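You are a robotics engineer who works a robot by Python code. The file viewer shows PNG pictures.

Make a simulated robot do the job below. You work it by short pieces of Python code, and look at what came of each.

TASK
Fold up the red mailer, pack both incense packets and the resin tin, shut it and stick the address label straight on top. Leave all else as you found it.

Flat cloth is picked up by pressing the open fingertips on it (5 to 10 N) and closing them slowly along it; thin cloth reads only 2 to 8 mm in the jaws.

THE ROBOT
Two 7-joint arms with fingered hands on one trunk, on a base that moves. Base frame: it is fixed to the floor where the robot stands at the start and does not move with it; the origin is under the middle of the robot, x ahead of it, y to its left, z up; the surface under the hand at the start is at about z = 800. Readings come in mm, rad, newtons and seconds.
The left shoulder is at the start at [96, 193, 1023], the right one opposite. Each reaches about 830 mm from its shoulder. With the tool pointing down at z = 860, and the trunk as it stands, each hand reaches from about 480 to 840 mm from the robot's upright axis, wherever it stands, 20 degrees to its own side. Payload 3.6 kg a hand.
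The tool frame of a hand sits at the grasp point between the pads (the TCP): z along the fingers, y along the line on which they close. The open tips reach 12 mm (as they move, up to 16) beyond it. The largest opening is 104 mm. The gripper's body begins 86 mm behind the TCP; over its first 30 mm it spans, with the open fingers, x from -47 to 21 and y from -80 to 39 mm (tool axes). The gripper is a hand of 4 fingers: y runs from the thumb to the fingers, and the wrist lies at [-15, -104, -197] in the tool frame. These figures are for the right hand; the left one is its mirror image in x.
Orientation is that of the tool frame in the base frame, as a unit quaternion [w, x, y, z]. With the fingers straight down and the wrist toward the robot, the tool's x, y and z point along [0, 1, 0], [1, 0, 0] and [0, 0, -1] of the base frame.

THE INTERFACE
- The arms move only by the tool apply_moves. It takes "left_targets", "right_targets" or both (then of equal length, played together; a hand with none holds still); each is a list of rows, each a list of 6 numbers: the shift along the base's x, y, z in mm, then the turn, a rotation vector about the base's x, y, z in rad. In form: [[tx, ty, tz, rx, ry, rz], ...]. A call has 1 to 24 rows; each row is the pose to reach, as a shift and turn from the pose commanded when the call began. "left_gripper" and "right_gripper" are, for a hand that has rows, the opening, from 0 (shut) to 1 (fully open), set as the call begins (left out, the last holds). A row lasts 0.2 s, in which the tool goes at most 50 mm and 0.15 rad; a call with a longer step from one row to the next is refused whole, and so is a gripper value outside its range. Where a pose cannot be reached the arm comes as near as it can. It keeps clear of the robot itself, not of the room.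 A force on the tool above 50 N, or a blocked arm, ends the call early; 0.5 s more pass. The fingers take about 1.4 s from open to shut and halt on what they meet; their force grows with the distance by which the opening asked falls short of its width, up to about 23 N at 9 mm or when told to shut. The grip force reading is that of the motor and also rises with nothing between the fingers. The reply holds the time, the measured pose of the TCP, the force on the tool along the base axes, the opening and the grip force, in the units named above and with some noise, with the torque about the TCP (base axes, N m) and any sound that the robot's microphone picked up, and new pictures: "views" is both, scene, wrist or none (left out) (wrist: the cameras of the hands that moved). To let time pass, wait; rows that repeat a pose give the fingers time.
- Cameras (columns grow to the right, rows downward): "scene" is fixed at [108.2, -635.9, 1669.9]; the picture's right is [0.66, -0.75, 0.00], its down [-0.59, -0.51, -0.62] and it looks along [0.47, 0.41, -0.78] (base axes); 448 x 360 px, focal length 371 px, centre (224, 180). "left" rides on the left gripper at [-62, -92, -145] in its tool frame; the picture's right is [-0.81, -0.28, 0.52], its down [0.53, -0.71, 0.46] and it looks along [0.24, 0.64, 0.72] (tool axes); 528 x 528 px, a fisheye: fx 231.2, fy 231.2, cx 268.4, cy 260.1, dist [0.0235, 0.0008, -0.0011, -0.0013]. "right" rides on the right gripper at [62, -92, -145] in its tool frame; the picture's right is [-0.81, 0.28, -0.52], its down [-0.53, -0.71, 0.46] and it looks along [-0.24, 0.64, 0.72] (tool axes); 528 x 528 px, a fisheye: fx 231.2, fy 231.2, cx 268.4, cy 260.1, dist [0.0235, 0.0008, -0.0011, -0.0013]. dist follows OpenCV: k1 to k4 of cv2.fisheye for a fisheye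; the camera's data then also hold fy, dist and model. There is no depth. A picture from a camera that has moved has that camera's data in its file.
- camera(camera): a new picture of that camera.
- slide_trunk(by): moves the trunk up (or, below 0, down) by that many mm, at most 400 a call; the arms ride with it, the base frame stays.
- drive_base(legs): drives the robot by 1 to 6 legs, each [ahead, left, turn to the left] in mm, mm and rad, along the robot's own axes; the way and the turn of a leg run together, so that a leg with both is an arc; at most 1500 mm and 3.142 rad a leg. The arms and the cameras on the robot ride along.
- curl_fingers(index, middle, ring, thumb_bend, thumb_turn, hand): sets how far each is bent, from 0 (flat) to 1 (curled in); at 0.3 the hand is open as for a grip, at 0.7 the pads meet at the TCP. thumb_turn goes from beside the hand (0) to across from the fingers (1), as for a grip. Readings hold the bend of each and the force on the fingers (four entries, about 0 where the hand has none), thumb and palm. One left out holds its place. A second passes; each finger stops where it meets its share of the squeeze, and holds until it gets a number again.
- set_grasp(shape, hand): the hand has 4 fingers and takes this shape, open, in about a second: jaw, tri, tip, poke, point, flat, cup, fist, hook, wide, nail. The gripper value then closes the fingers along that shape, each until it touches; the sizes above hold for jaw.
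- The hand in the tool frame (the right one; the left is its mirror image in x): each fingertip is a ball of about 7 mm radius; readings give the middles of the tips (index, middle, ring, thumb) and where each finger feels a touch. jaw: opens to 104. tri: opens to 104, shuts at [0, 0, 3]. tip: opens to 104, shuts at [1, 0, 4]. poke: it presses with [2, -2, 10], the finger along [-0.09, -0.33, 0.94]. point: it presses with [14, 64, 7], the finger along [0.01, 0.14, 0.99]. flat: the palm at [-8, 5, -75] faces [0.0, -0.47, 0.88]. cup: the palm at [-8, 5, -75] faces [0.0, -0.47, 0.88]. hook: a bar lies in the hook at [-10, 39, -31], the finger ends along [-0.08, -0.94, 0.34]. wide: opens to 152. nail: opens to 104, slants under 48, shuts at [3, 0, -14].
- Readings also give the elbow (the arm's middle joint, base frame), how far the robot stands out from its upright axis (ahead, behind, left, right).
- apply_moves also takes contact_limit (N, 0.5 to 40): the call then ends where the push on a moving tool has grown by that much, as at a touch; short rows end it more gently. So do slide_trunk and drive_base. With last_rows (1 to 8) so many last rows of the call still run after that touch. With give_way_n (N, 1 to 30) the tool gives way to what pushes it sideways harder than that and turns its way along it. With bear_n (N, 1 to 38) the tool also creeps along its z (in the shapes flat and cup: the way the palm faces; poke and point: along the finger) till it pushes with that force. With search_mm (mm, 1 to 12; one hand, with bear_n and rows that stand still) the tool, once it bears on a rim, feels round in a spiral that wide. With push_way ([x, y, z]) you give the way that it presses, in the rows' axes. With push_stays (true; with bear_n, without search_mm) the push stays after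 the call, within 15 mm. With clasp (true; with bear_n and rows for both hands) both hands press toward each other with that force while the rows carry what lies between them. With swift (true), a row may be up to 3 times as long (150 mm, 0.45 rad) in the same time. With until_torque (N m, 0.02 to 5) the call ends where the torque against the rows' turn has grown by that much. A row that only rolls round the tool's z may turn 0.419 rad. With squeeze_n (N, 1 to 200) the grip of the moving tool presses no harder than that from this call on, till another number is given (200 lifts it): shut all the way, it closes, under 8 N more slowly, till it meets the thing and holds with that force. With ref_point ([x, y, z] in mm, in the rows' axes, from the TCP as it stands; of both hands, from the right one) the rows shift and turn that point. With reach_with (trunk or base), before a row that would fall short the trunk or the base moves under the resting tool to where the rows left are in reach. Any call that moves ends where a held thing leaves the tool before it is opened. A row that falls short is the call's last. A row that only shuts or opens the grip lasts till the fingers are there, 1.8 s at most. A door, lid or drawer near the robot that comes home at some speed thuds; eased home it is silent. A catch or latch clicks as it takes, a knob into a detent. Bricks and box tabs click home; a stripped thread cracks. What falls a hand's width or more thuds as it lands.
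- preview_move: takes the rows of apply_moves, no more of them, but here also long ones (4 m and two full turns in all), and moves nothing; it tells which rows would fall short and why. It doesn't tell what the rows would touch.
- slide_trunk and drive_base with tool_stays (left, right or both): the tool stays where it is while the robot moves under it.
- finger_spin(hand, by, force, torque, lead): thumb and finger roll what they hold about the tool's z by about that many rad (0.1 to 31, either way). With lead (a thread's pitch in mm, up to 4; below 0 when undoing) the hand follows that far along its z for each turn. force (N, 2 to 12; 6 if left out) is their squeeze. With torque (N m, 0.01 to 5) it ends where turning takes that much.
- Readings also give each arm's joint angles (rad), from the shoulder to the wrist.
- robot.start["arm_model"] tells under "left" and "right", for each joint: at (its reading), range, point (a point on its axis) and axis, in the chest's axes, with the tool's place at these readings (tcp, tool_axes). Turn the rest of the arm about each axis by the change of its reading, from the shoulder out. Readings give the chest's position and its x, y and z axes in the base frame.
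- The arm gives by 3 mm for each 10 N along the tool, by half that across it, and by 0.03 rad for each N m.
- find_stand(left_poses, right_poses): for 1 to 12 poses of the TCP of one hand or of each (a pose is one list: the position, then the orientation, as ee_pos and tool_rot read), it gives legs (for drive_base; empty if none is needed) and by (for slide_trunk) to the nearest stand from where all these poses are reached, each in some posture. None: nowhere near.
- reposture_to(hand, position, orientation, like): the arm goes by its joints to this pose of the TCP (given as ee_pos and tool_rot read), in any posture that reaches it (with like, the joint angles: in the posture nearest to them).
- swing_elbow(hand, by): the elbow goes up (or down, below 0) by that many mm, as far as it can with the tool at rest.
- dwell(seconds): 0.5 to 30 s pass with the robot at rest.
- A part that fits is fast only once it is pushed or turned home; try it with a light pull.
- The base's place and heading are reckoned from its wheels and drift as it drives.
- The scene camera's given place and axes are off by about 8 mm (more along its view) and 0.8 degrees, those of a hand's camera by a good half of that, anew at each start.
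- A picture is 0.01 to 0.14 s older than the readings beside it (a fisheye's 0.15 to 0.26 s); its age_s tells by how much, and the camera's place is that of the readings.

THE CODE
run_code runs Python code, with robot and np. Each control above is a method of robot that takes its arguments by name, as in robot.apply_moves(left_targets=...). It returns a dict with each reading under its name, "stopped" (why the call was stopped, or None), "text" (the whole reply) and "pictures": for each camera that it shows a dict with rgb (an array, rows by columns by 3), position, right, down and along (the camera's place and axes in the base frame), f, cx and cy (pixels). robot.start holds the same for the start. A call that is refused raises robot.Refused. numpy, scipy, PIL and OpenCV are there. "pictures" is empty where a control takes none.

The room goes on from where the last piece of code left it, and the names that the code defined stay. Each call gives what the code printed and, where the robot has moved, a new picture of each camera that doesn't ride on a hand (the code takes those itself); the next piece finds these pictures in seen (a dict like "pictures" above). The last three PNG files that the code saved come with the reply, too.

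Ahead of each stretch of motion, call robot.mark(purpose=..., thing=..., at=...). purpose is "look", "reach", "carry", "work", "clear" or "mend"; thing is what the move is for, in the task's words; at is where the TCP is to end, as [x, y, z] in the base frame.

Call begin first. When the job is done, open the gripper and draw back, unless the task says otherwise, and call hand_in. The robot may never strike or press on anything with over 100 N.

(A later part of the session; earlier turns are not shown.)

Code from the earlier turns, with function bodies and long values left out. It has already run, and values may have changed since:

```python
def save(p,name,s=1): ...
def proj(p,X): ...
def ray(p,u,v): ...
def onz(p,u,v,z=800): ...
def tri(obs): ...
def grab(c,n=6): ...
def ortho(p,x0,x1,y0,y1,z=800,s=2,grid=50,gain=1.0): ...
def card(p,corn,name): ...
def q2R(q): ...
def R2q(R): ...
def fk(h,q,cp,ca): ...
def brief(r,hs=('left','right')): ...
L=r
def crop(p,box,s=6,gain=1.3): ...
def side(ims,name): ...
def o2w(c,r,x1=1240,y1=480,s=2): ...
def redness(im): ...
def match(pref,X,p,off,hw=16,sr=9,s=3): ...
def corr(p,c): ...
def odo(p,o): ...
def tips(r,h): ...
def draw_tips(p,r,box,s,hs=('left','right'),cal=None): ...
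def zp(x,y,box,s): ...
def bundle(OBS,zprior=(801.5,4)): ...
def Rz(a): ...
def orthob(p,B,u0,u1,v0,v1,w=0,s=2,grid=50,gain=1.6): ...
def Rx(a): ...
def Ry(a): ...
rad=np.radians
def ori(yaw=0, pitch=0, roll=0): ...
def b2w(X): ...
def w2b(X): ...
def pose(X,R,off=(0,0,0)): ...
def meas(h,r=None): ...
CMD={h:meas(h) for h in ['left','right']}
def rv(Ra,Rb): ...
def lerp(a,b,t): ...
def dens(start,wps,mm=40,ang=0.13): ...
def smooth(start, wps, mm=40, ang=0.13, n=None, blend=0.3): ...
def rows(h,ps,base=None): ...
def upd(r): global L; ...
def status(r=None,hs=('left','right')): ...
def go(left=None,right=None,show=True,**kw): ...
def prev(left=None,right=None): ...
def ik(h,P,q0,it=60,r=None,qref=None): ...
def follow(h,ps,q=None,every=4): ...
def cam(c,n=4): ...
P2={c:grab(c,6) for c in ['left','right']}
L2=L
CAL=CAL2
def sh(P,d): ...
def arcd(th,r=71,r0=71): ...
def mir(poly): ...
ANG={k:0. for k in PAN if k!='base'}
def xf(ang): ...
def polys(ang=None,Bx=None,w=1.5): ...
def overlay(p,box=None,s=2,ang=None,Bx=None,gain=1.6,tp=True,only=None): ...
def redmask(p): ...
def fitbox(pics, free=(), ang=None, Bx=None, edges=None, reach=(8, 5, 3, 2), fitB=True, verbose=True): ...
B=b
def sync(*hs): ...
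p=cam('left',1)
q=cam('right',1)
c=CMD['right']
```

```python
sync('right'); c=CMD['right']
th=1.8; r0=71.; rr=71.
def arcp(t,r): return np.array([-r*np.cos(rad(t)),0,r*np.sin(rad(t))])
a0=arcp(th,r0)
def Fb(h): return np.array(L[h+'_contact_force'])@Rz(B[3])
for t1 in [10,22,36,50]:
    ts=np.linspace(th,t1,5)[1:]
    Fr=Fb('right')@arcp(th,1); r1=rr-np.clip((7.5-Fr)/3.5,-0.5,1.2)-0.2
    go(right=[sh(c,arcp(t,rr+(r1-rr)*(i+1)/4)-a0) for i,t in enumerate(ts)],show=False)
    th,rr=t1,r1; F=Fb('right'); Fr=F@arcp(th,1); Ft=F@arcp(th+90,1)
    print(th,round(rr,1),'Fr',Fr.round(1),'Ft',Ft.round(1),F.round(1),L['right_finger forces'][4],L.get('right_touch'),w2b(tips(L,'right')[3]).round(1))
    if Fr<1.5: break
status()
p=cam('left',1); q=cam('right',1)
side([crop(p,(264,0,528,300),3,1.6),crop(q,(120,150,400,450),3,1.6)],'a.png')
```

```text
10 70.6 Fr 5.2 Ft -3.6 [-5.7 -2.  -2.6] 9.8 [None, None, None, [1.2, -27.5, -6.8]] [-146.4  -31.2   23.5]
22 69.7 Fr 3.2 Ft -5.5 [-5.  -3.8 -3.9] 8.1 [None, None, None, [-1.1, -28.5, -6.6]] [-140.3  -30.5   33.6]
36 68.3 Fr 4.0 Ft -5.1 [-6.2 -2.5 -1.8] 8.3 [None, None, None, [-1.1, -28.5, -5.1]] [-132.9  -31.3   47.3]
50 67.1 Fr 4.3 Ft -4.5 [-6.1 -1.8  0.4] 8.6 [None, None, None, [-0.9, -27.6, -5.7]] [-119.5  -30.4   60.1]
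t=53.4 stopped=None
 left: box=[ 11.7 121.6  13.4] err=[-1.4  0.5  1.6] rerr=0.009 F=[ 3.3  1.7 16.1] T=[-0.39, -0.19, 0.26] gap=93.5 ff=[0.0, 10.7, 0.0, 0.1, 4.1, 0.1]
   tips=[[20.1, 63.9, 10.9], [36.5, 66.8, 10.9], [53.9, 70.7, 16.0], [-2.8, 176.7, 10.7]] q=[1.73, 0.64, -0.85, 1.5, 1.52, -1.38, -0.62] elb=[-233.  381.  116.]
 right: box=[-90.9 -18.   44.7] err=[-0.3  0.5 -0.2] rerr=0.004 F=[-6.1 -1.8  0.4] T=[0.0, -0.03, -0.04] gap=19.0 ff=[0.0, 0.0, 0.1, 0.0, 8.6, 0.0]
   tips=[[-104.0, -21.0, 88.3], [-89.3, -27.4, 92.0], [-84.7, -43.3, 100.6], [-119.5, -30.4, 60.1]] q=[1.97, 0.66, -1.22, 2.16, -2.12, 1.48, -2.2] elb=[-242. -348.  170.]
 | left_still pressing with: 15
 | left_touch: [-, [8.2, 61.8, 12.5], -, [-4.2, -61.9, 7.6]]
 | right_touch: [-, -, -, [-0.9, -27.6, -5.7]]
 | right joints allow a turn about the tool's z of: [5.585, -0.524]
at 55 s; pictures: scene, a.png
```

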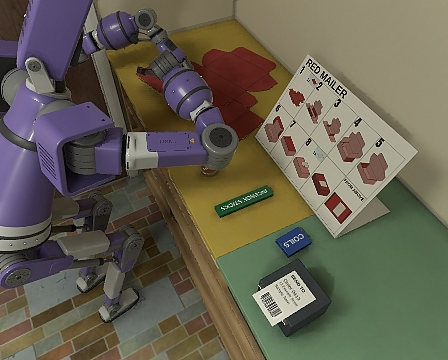

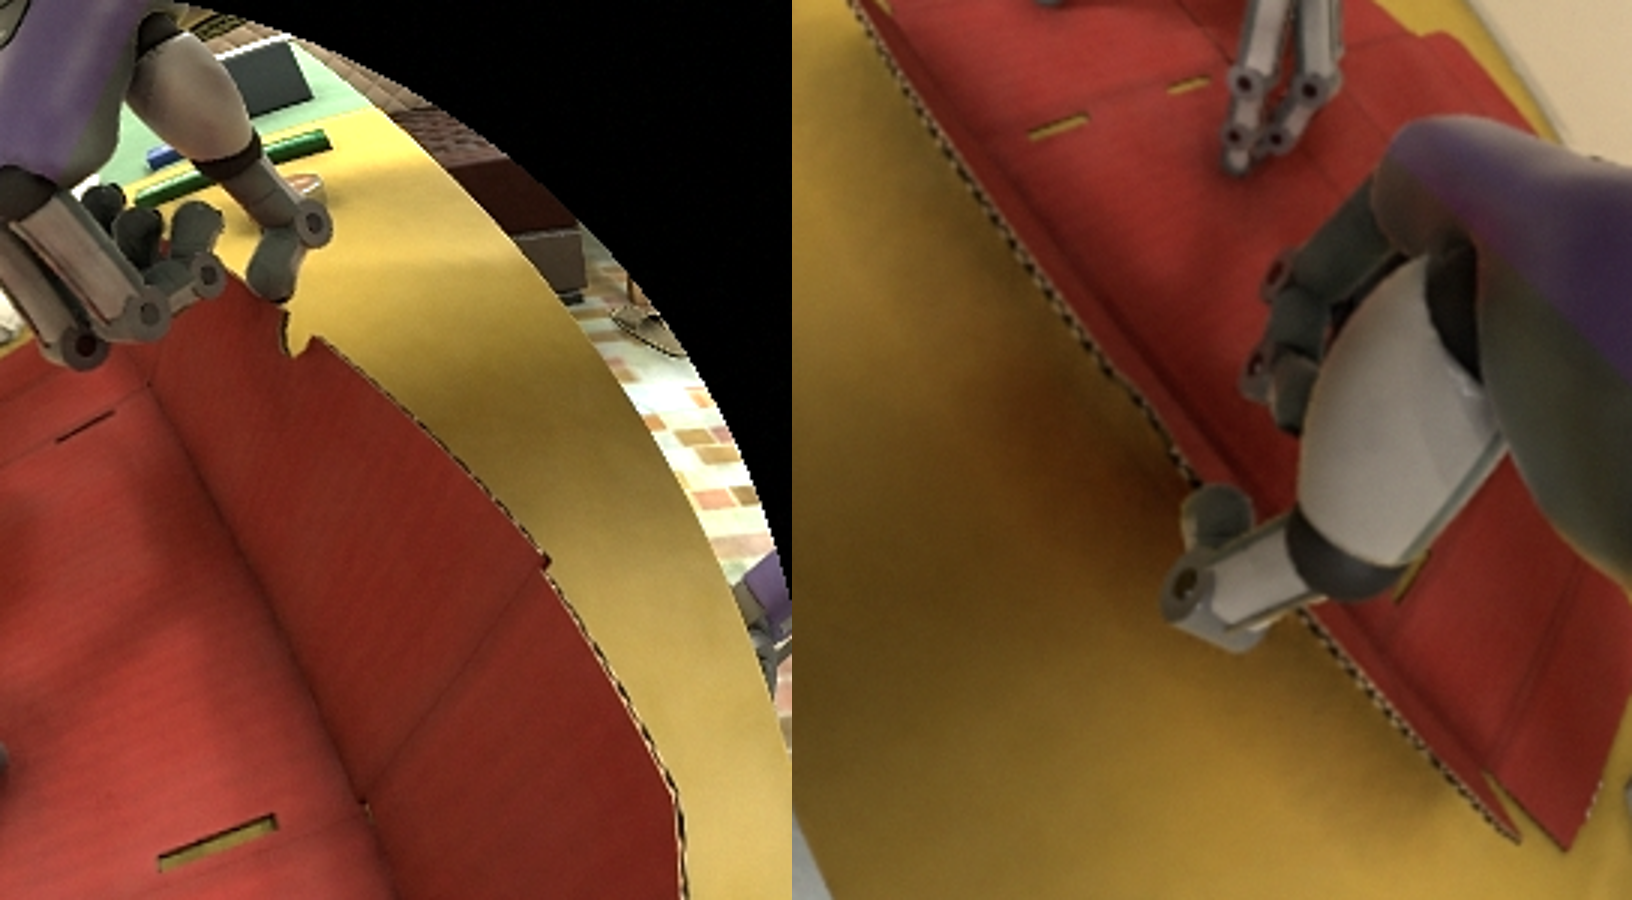

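```python
for t1 in [70,90,110]:
    ts=np.linspace(th,t1,5)[1:]
    Fr=Fb('right')@arcp(th,1); r1=rr-np.clip((6-Fr)/3.,-0.5,2.5)-0.7
    go(right=[sh(c,arcp(t,rr+(r1-rr)*(i+1)/4)-a0) for i,t in enumerate(ts)],show=False)
    th,rr=t1,r1; F=Fb('right'); Fr=F@arcp(th,1); Ft=F@arcp(th+90,1)
    print(th,round(rr,1),'Fr',Fr.round(1),'Ft',Ft.round(1),F.round(1),L['right_finger forces'][4],L.get('right_touch'),w2b(tips(L,'right')[3]).round(1))
    if Ft>-1: break
status()
PL,PR=cam('left',1),cam('right',1)
ANG['F']=th
a,b=fitbox([PL,PR],free=['F'],reach=(6,4,3,2))
side([overlay(PL,(200,0,528,400),2.5,a,b),overlay(PR,(60,100,460,500),2.5,a,b)],'a.png')
```

```text
70 65.8 Fr 3.3 Ft -3.1 [-4.  -2.5  2. ] 6.7 [None, None, None, [-1.2, -26.6, -7.9]] [-97.9 -30.5  73.6]
90 64.2 Fr 1.9 Ft -3.4 [-3.4 -0.8  1.9] 3.6 [None, None, None, [-1.4, -26.3, -7.3]] [-74.6 -30.1  77.9]
110 62.2 Fr 0.8 Ft -2.7 [-2.2  0.8  1.7] 3.2 [None, None, None, [-0.6, -24.7, -6.2]] [-51.2 -28.1  71.5]
t=60.9 stopped=None
 left: box=[ 11.8 121.5  13.2] err=[-1.3  0.4  1.4] rerr=0.007 F=[ 3.   0.4 15.5] T=[-0.35, -0.18, 0.17] gap=92.9 ff=[0.0, 10.6, 0.0, 0.0, 4.1, 0.1]
   tips=[[20.0, 63.8, 10.6], [36.4, 66.6, 10.6], [53.8, 70.5, 15.8], [-2.4, 176.6, 10.6]] q=[1.73, 0.64, -0.85, 1.5, 1.52, -1.38, -0.63] elb=[-236.  380.  119.]
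 right: box=[-23.9 -17.1  56. ] err=[2.3 1.4 4.1] rerr=0.006 F=[-2.2  0.8  1.7] T=[-0.02, 0.06, -0.06] gap=17.2 ff=[0.1, 0.1, 0.0, 0.0, 3.2, 0.0]
   tips=[[-37.0, -20.1, 99.6], [-22.3, -26.6, 103.3], [-17.7, -42.5, 111.9], [-51.2, -28.1, 71.5]] q=[2.01, 0.59, -1.21, 1.89, -2.08, 1.4, -2.37] elb=[-225. -326.  178.]
 | left_still pressing with: 15
 | left_touch: [-, [8.1, 62.1, 10.7], -, [-4.9, -62.3, 8.3]]
 | right_touch: [-, -, -, [-0.6, -24.7, -6.2]]
 | right joints allow a turn about the tool's z of: [2.793, -0.349]
n [236, 295] med 0.43 B [852.6318 159.175  800.      -0.0146] {'F': np.float64(91.5)}
at 62 s; pictures: scene, a.png
```

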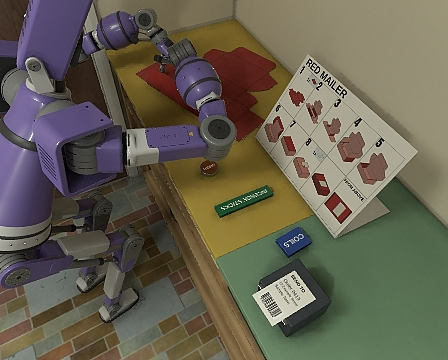

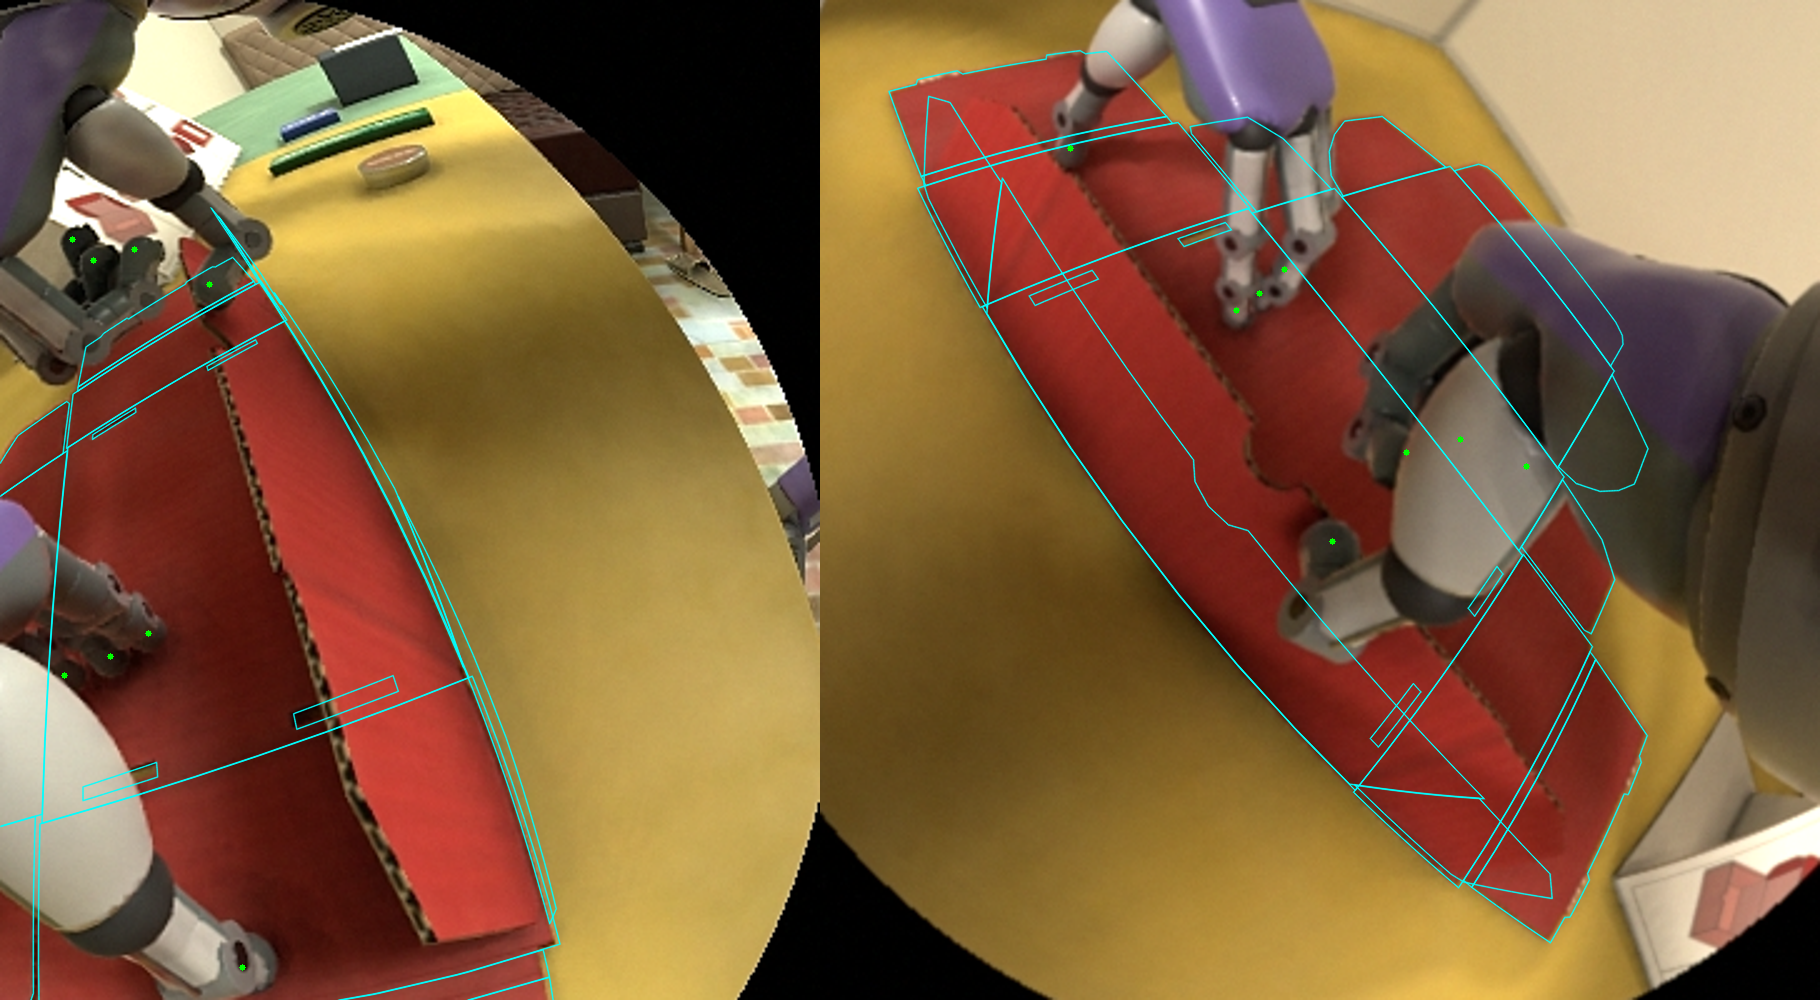

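```python
B=b
def solve_ang(k,seg,p,uv,ang=None,rng=(-20,200)):
    # angle of panel k at which its flat-blank segment seg passes through pixel uv
    ang=dict(ang or ANG); best=[]
    for t in np.arange(rng[0],rng[1],0.5):
        ang[k]=t; R,tt=xf(ang)[k]
        Q=b2w(np.c_[np.linspace(seg[0],seg[1],200),np.full(200,1.0)]@R.T+tt)
        best.append((np.linalg.norm(proj(p,Q)-uv,axis=1).min(),t))
    return min(best)
print('held',solve_ang('F',[(-145.5,-113),(-145.5,113)],PL,zp(300,655,(200,0),2.5)),solve_ang('F',[(-145.5,-113),(-145.5,113)],PR,zp(1200-820,345,(60,100),2.5)))
sync('right'); c=CMD['right']
robot.mark(purpose='clear',thing='front wall of the red mailer',at=sh(c,[-45,0,0])[0].tolist())
go(right=[sh(c,d) for d in [[-8,0,1],[-18,0,1],[-30,0,0],[-42,0,-2]]])
PL,PR=cam('left',2),cam('right',2)
ANG['F']=90
side([overlay(PL,(200,0,528,400),2.5),overlay(PR,(60,100,460,500),2.5)],'a.png')
```

```text
held (np.float64(17.556172358062554), np.float64(199.5)) (np.float64(0.02529490863008245), np.float64(178.0))
t=64.8 stopped=None
 left: box=[ 11.  120.7  13.4] err=[-1.4  0.3  1.6] rerr=0.003 F=[ 2.3  1.4 15.8] T=[-0.46, -0.2, 0.13] gap=93.1 ff=[0.0, 11.4, 0.0, 0.0, 3.7, 0.0]
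   tips=[[18.0, 62.8, 11.0], [34.5, 65.4, 11.1], [52.0, 68.9, 16.2], [-2.2, 176.1, 10.6]] q=[1.73, 0.64, -0.85, 1.5, 1.52, -1.38, -0.63] elb=[-229.  385.  119.]
 right: box=[-67.9 -18.5  52. ] err=[ 1.2 -1.3 -2. ] rerr=0.006 F=[-1.   1.  -0.4] T=[0.0, 0.0, -0.02] gap=16.8 ff=[0.1, 0.0, 0.1, 0.0, 1.3, 0.0]
   tips=[[-81.0, -21.0, 95.6], [-66.5, -27.6, 99.4], [-62.1, -43.6, 108.1], [-94.7, -29.9, 67.7]] q=[1.99, 0.64, -1.21, 2.06, -2.1, 1.46, -2.26] elb=[-243. -337.  174.]
 | left_still pressing with: 15
 | left_touch: [-, [7.8, 61.3, 11.9], -, [-4.5, -62.2, 7.9]]
 | right_touch: [-, -, -, [-2.4, -23.7, -16.6]]
 | right joints allow a turn about the tool's z of: [5.585, -0.524]
at 67 s; pictures: scene, a.png
```

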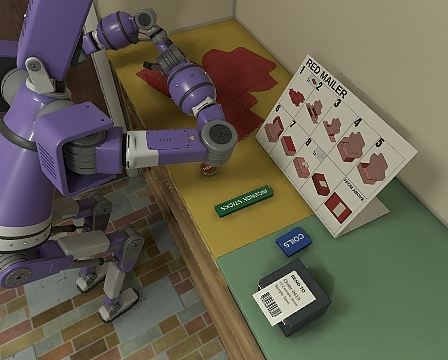

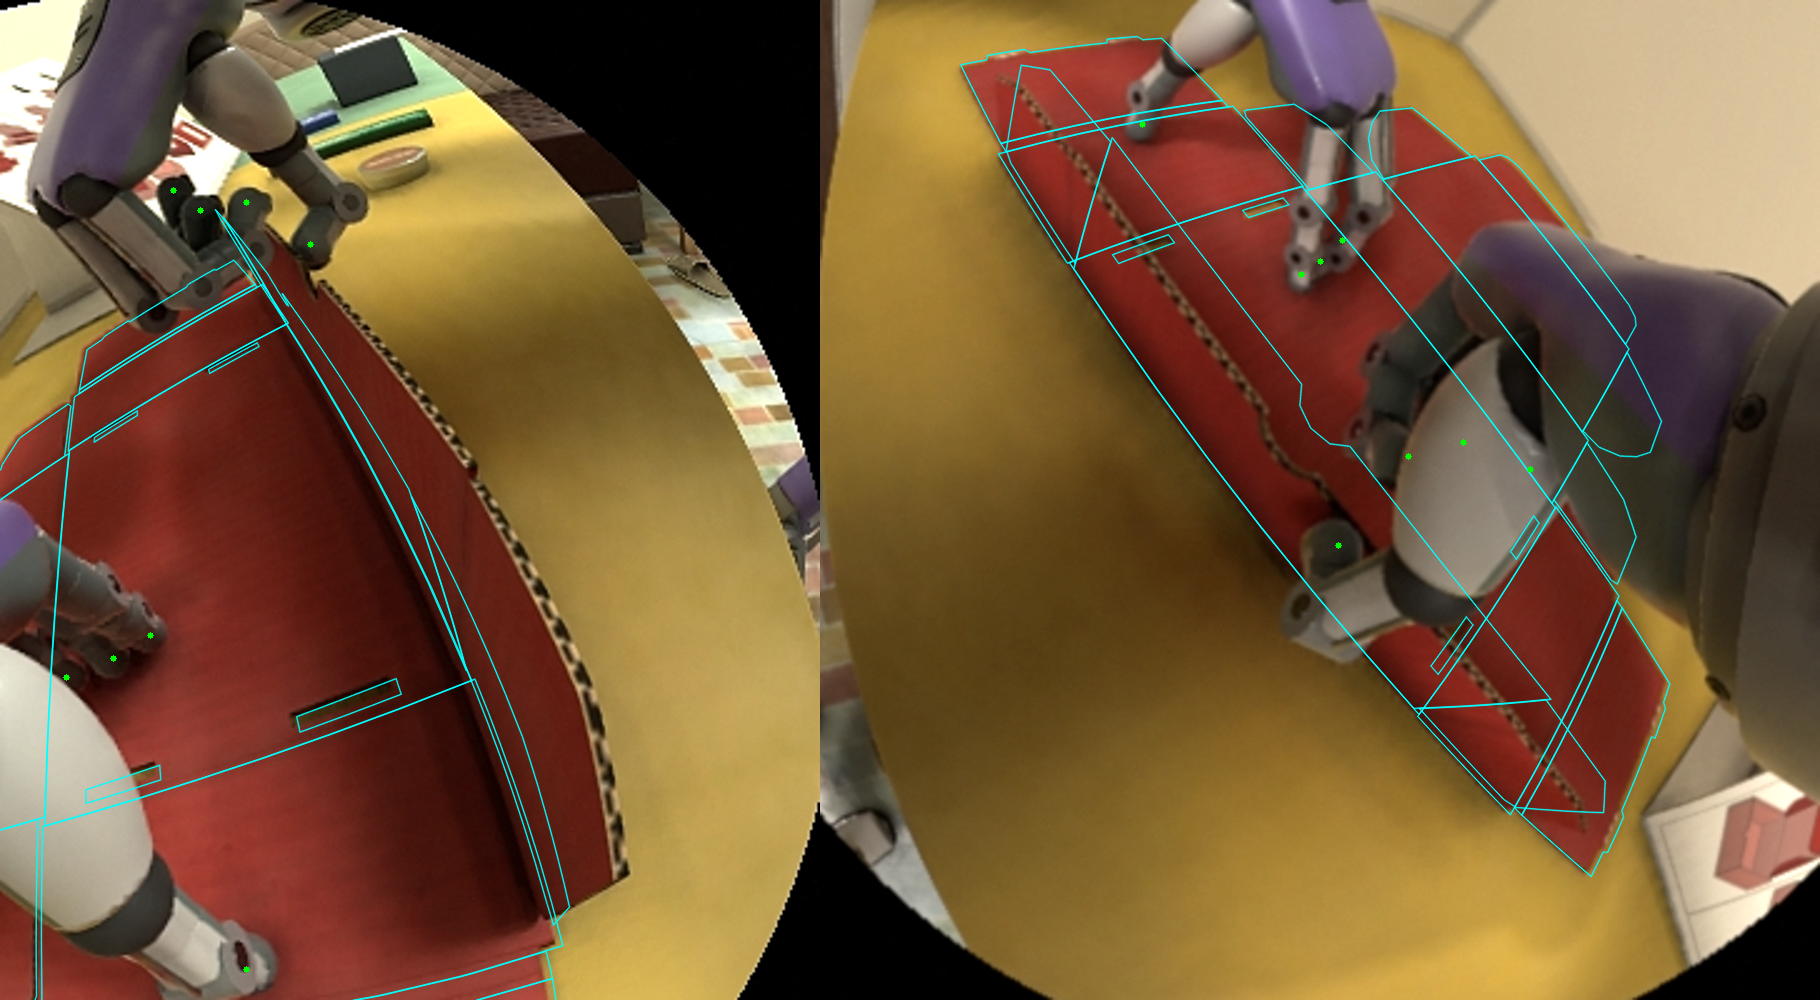

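```python
NR=np.array([-0.8,-25.3,-6.7])
sync('right')
Rs=ori(25,-2)
def wallpt(t,r,v,off=1.0): return np.array([-74.5,v,1.2])+arcp(t,r)-off*arcp(t+90,1)
robot.mark(purpose='work',thing='front wall of the red mailer',at=pose(wallpt(150,57,-42),Rs,NR)[0].tolist())
ps=[pose(wallpt(t,r,v),Rs,NR) for t,r,v in [(76,56,-38),(86,55,-40),(98,55,-42),(110,55,-42),(122,56,-42),(132,57,-42),(141,57,-42),(148,57,-42),(151,57,-42)]]
go(right=ps)
r=upd(robot.dwell(seconds=1.5)); print(r['right_mean force'],r['left_mean force'])
PL,PR=cam('left',1),cam('right',1)
ANG['F']=150
side([overlay(PL,(200,0,528,400),2.5),overlay(PR,(60,100,460,500),2.5)],'a.png')
```

```text
t=70.2 stopped=None
 left: box=[ 11.2 121.2  13. ] err=[-1.2  0.8  1.2] rerr=0.007 F=[ 4.  -0.4 13.9] T=[-0.35, -0.22, 0.22] gap=92.8 ff=[0.0, 10.4, 0.0, 0.0, 4.0, 0.1]
   tips=[[18.5, 63.4, 10.5], [34.9, 66.0, 10.6], [52.4, 69.5, 15.7], [-2.2, 176.6, 10.3]] q=[1.73, 0.64, -0.85, 1.49, 1.52, -1.38, -0.63] elb=[-230.  383.  116.]
 right: box=[ -3.7 -30.9  30. ] err=[-0.9 -0.2  7.9] rerr=0.006 F=[-11.4  -2.5  16.1] T=[-0.13, 0.32, -0.09] gap=18.3 ff=[0.1, 0.1, 0.1, 0.0, 19.3, 0.0]
   tips=[[-16.7, -33.5, 73.7], [-2.0, -39.9, 77.4], [2.5, -55.8, 86.2], [-34.1, -41.4, 45.2]] q=[1.97, 0.59, -1.23, 1.8, -2.1, 1.33, -2.47] elb=[-239. -321.  166.]
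 | left_still pressing with: 15
 | left_touch: [-, [7.7, 62.1, 10.8], -, [-4.1, -62.0, 7.7]]
 | right_touch: [-, -, -, [0.4, -26.8, -6.1]]
 | right joints allow a turn about the tool's z of: [2.618, -0.349]
[-11.34, -1.74, 15.45] [4.17, 0.71, 14.05]
at 74 s; pictures: scene, a.png
```

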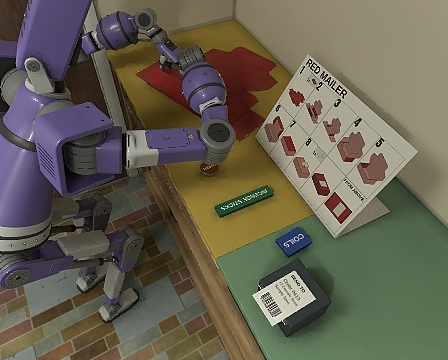

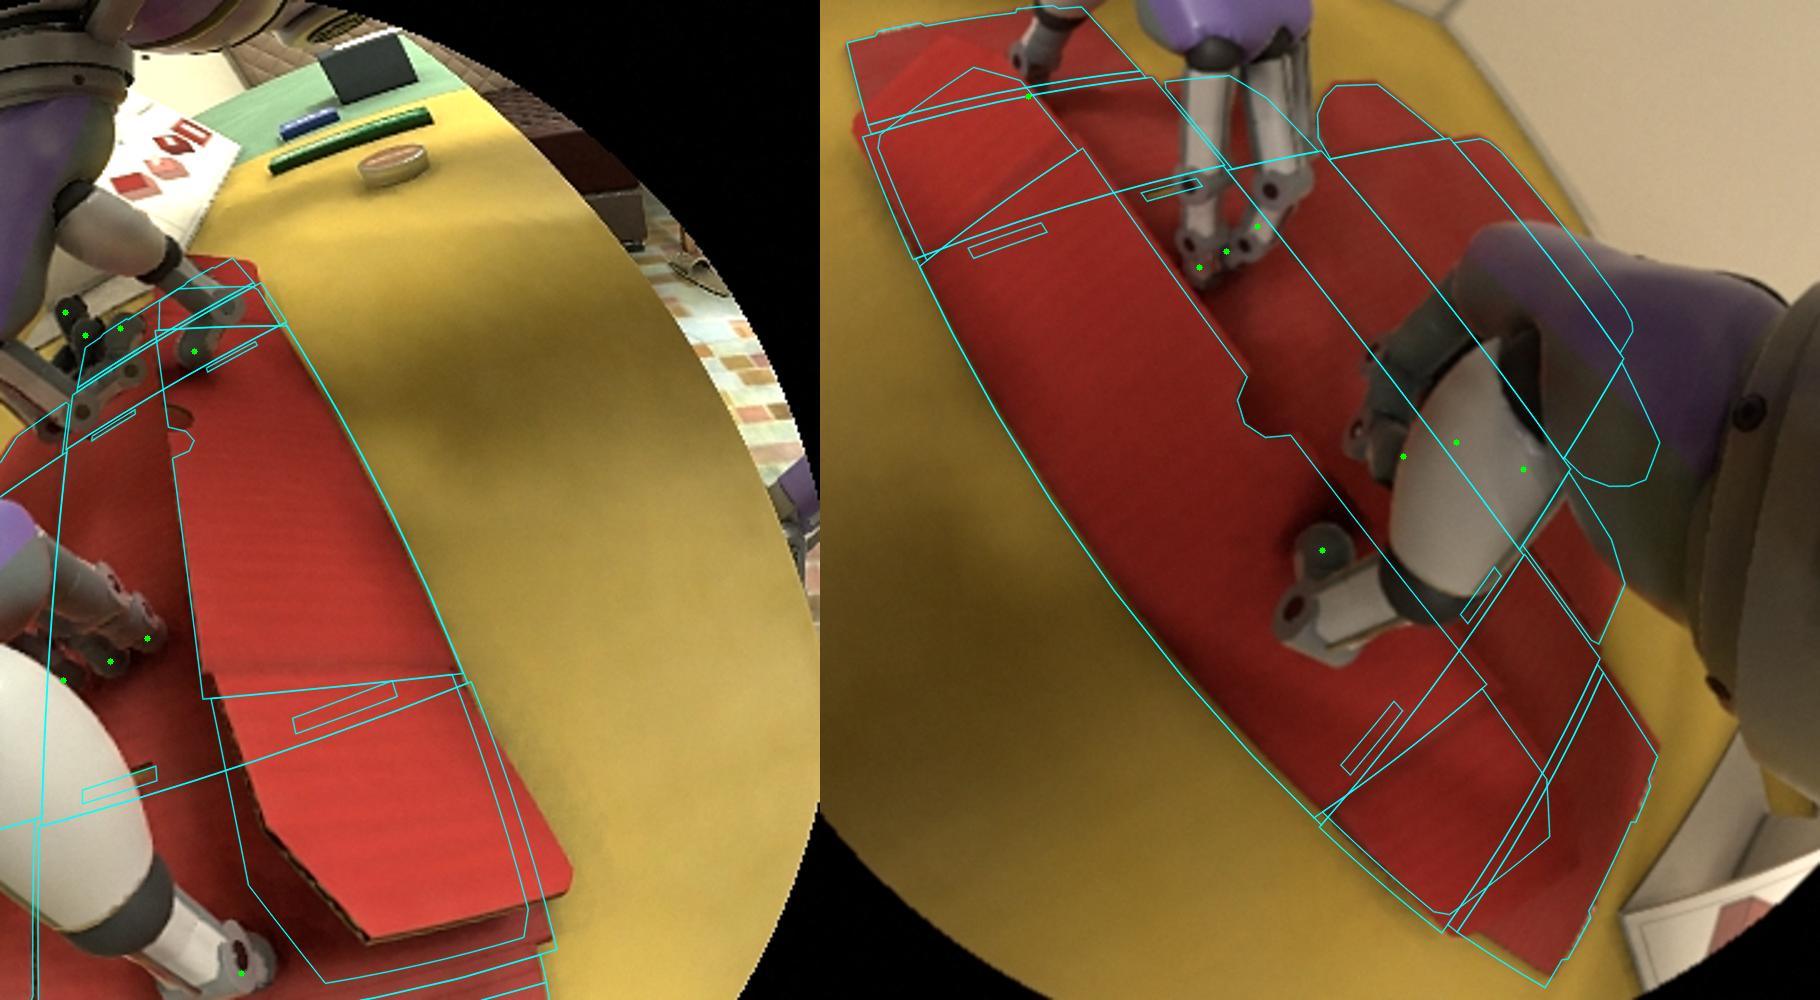

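```python
robot.mark(purpose='clear',thing='front wall of the red mailer',at=pose(wallpt(66,56,-42),Rs,NR)[0].tolist())
out=[]
for seg in [[(140,57),(128,56),(115,55)],[(105,55),(95,55)],[(82,55),(68,56)]]:
    go(right=[pose(wallpt(t,r,-42),Rs,NR) for t,r in seg],show=False); F=Fb('right'); print(seg[-1],F.round(1),L['right_finger forces'][4],w2b(tips(L,'right')[3]).round(1))
    if L['right_finger forces'][4]<0.25 and seg[-1][0]<100: break
PL,PR=cam('left',2),cam('right',2)
ANG['F']=85
side([overlay(PL,(200,0,528,400),2.5),overlay(PR,(60,100,460,500),2.5)],'a.png')
```

```text
(115, 55) [-1.2  0.8  1.6] 1.2 [-56.1 -42.1  60.4]
(95, 55) [-0.6  0.7  0. ] 0.4 [-75.4 -41.9  65.2]
(68, 56) [-0.3 -0.  -0.1] 0.0 [-101.9  -42.5   61.3]
at 80 s; pictures: scene, a.png
```

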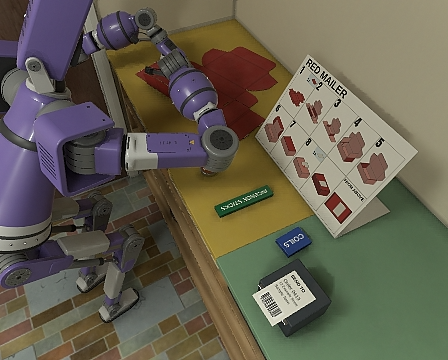

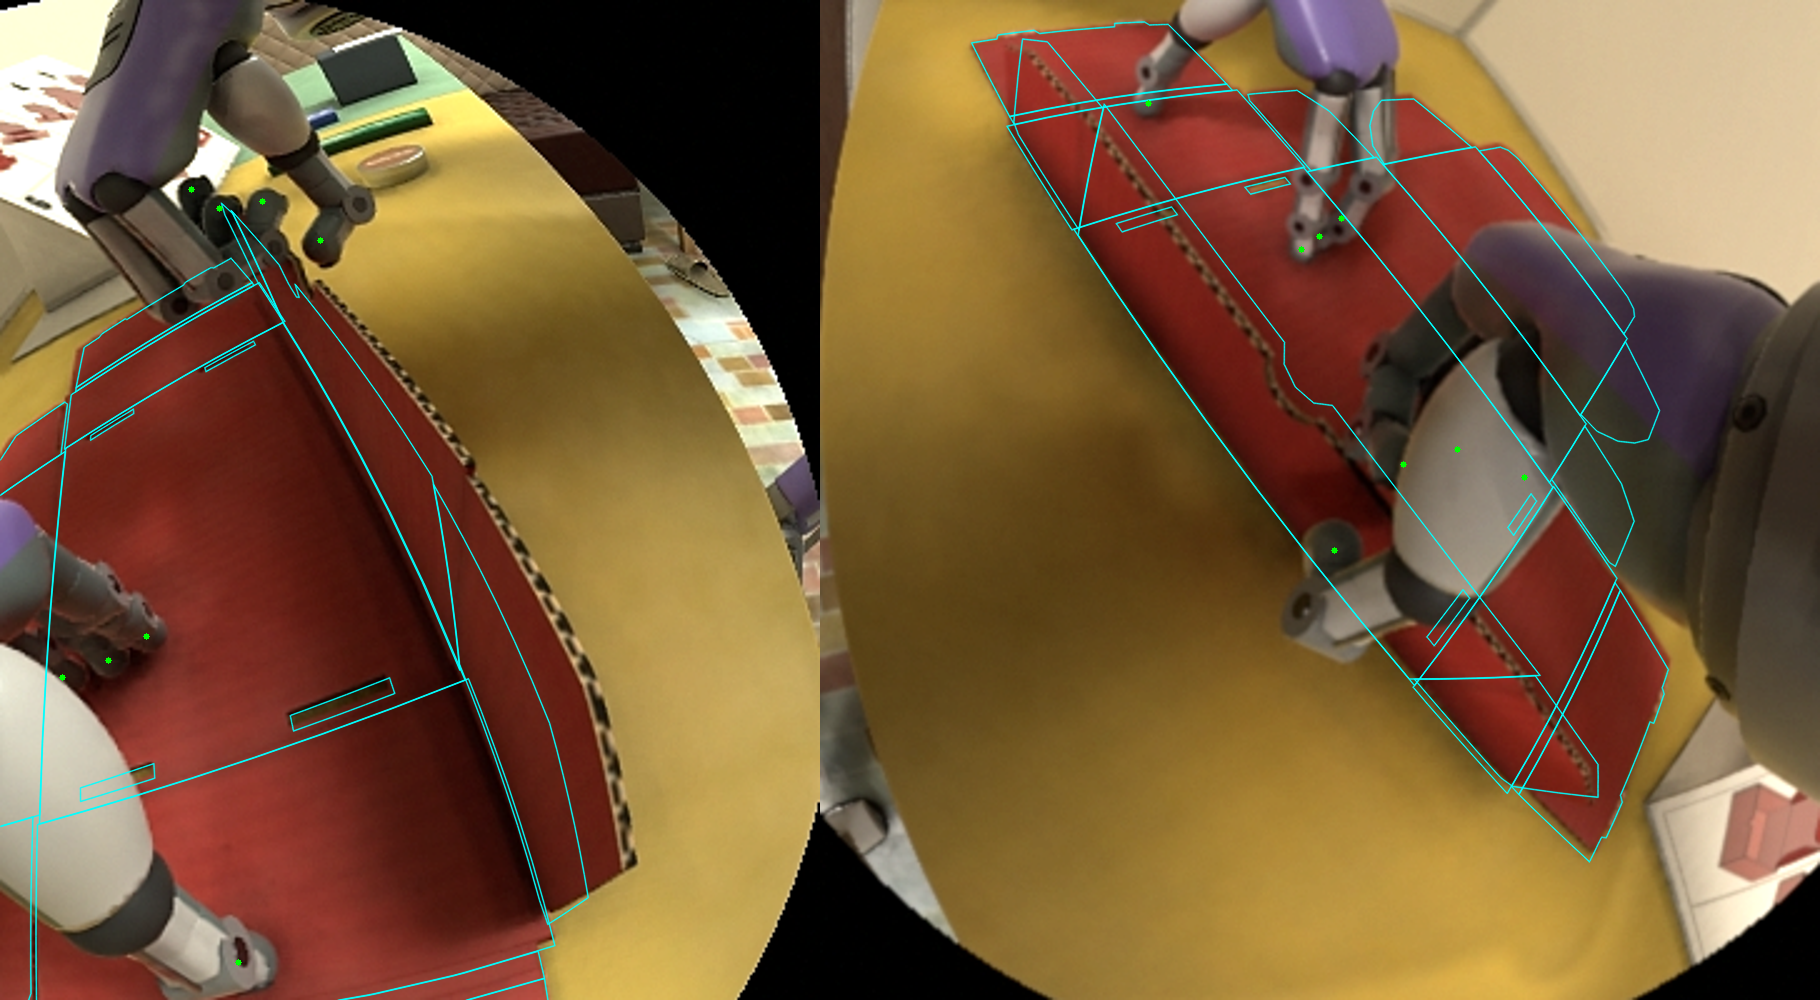

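```python
status()
print(solve_ang('F',[(-145.5,-113),(-145.5,113)],PL,zp(400,365,(200,0),2.5),rng=(50,120)),solve_ang('F',[(-145.5,-113),(-145.5,113)],PR,zp(1200-820,268,(60,100),2.5),rng=(50,120)))
ANG['F']=78
a,b=fitbox([PL,PR,cam('scene')],reach=(4,3,2)); B=b
def ontool(p,uv,h,r,x):
    P,R=meas(h,r); o=(p['position']-P)@R; d=ray(p,*uv)@R; return (o+d*(x-o[0])/d[0]).round(0)
q=corr(P2['right'],CAL['right'])
for n,(x,y,tx) in dict(MCP=(1210,545,-14),PIP=(1132,710,-17),DIP=(1098,797,-15),tip=(1092,845,-6),mPIP=(1222,737,2),mDIP=(1155,812,3),thIP=(826,508,-10),thMP=(935,440,-5),thbase=(1060,330,-3),thtip=(788,550,0),backtop=(1250,380,10),back2=(1287,490,10),palm1=(1115,480,-18),palm2=(1098,380,-18),flL=(980,125,15),flR=(1247,135,15)).items():
    print(n,ontool(q,zp(x-720,y,(235,20),5),'left',L2,tx))
q=corr(P2['left'],CAL['left'])
for n,(x,y,tx) in dict(nPIP=(282,588,13),nDIP=(372,686,11),thIP=(742,332,11),mDIP=(478,435,0),mPIP=(345,543,-2)).items():
    print(n,ontool(q,zp(x,y,(310,50),7),'right',L2,tx))
save(PR,'right.png',2); save(cam('scene'),'scene.png',3)
```

```text
t=77.3 stopped=None
 left: box=[ 11.2 120.9  12.5] err=[-1.2  0.5  0.7] rerr=0.006 F=[ 1.4 -1.2 16. ] T=[-0.12, -0.09, 0.16] gap=93.4 ff=[0.0, 8.4, 0.1, 0.1, 6.9, 0.0]
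   tips=[[18.3, 63.0, 10.0], [35.1, 66.0, 9.9], [52.3, 69.2, 15.1], [-2.4, 174.9, 11.0]] q=[1.73, 0.64, -0.85, 1.5, 1.52, -1.38, -0.63] elb=[-227.  385.  118.]
 right: box=[-75.1 -31.2  45.2] err=[-1.  -0.5  0. ] rerr=0.008 F=[-0.3 -0.  -0.1] T=[0.03, 0.01, 0.0] gap=16.6 ff=[0.1, 0.1, 0.0, 0.0, 0.0, 0.0]
   tips=[[-88.4, -33.8, 88.8], [-73.7, -40.2, 92.6], [-69.2, -56.1, 101.4], [-101.9, -42.5, 61.3]] q=[1.97, 0.69, -1.21, 2.1, -2.1, 1.44, -2.28] elb=[-252. -346.  166.]
 | left_still pressing with: 15
 | left_touch: [-, [7.8, 62.2, 12.0], -, [-5.1, -62.2, 8.2]]
 | right joints allow a turn about the tool's z of: [5.585, -0.524]
(np.float64(0.2868305663420334), np.float64(78.5)) (np.float64(0.6208279988940786), np.float64(79.5))
n [125, 286, 248] med 0.38 B [854.3692 158.3904 800.      -0.0017] {}
MCP [-14.  30. -79.]
PIP [-17.  44. -36.]
DIP [-15.  52. -12.]
tip [-6. 59.  3.]
mPIP [  2.  63. -41.]
mDIP [  3.  65. -13.]
thIP [-10. -54. -18.]
thMP [ -5. -42. -51.]
thbase [ -3. -33. -93.]
thtip [  0. -61.   4.]
backtop [  10.    7. -112.]
back2 [ 10.  31. -98.]
palm1 [-18.   5. -76.]
palm2 [-18. -14. -92.]
flL [  15.  -93. -123.]
flR [  15.  -35. -160.]
nPIP [ 13.  59. -42.]
nDIP [ 11.  49. -20.]
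thIP [ 11. -45. -23.]
mDIP [  0.   7. -30.]
mPIP [ -2.  34. -29.]
at 87 s; pictures: right.png, scene.png
```

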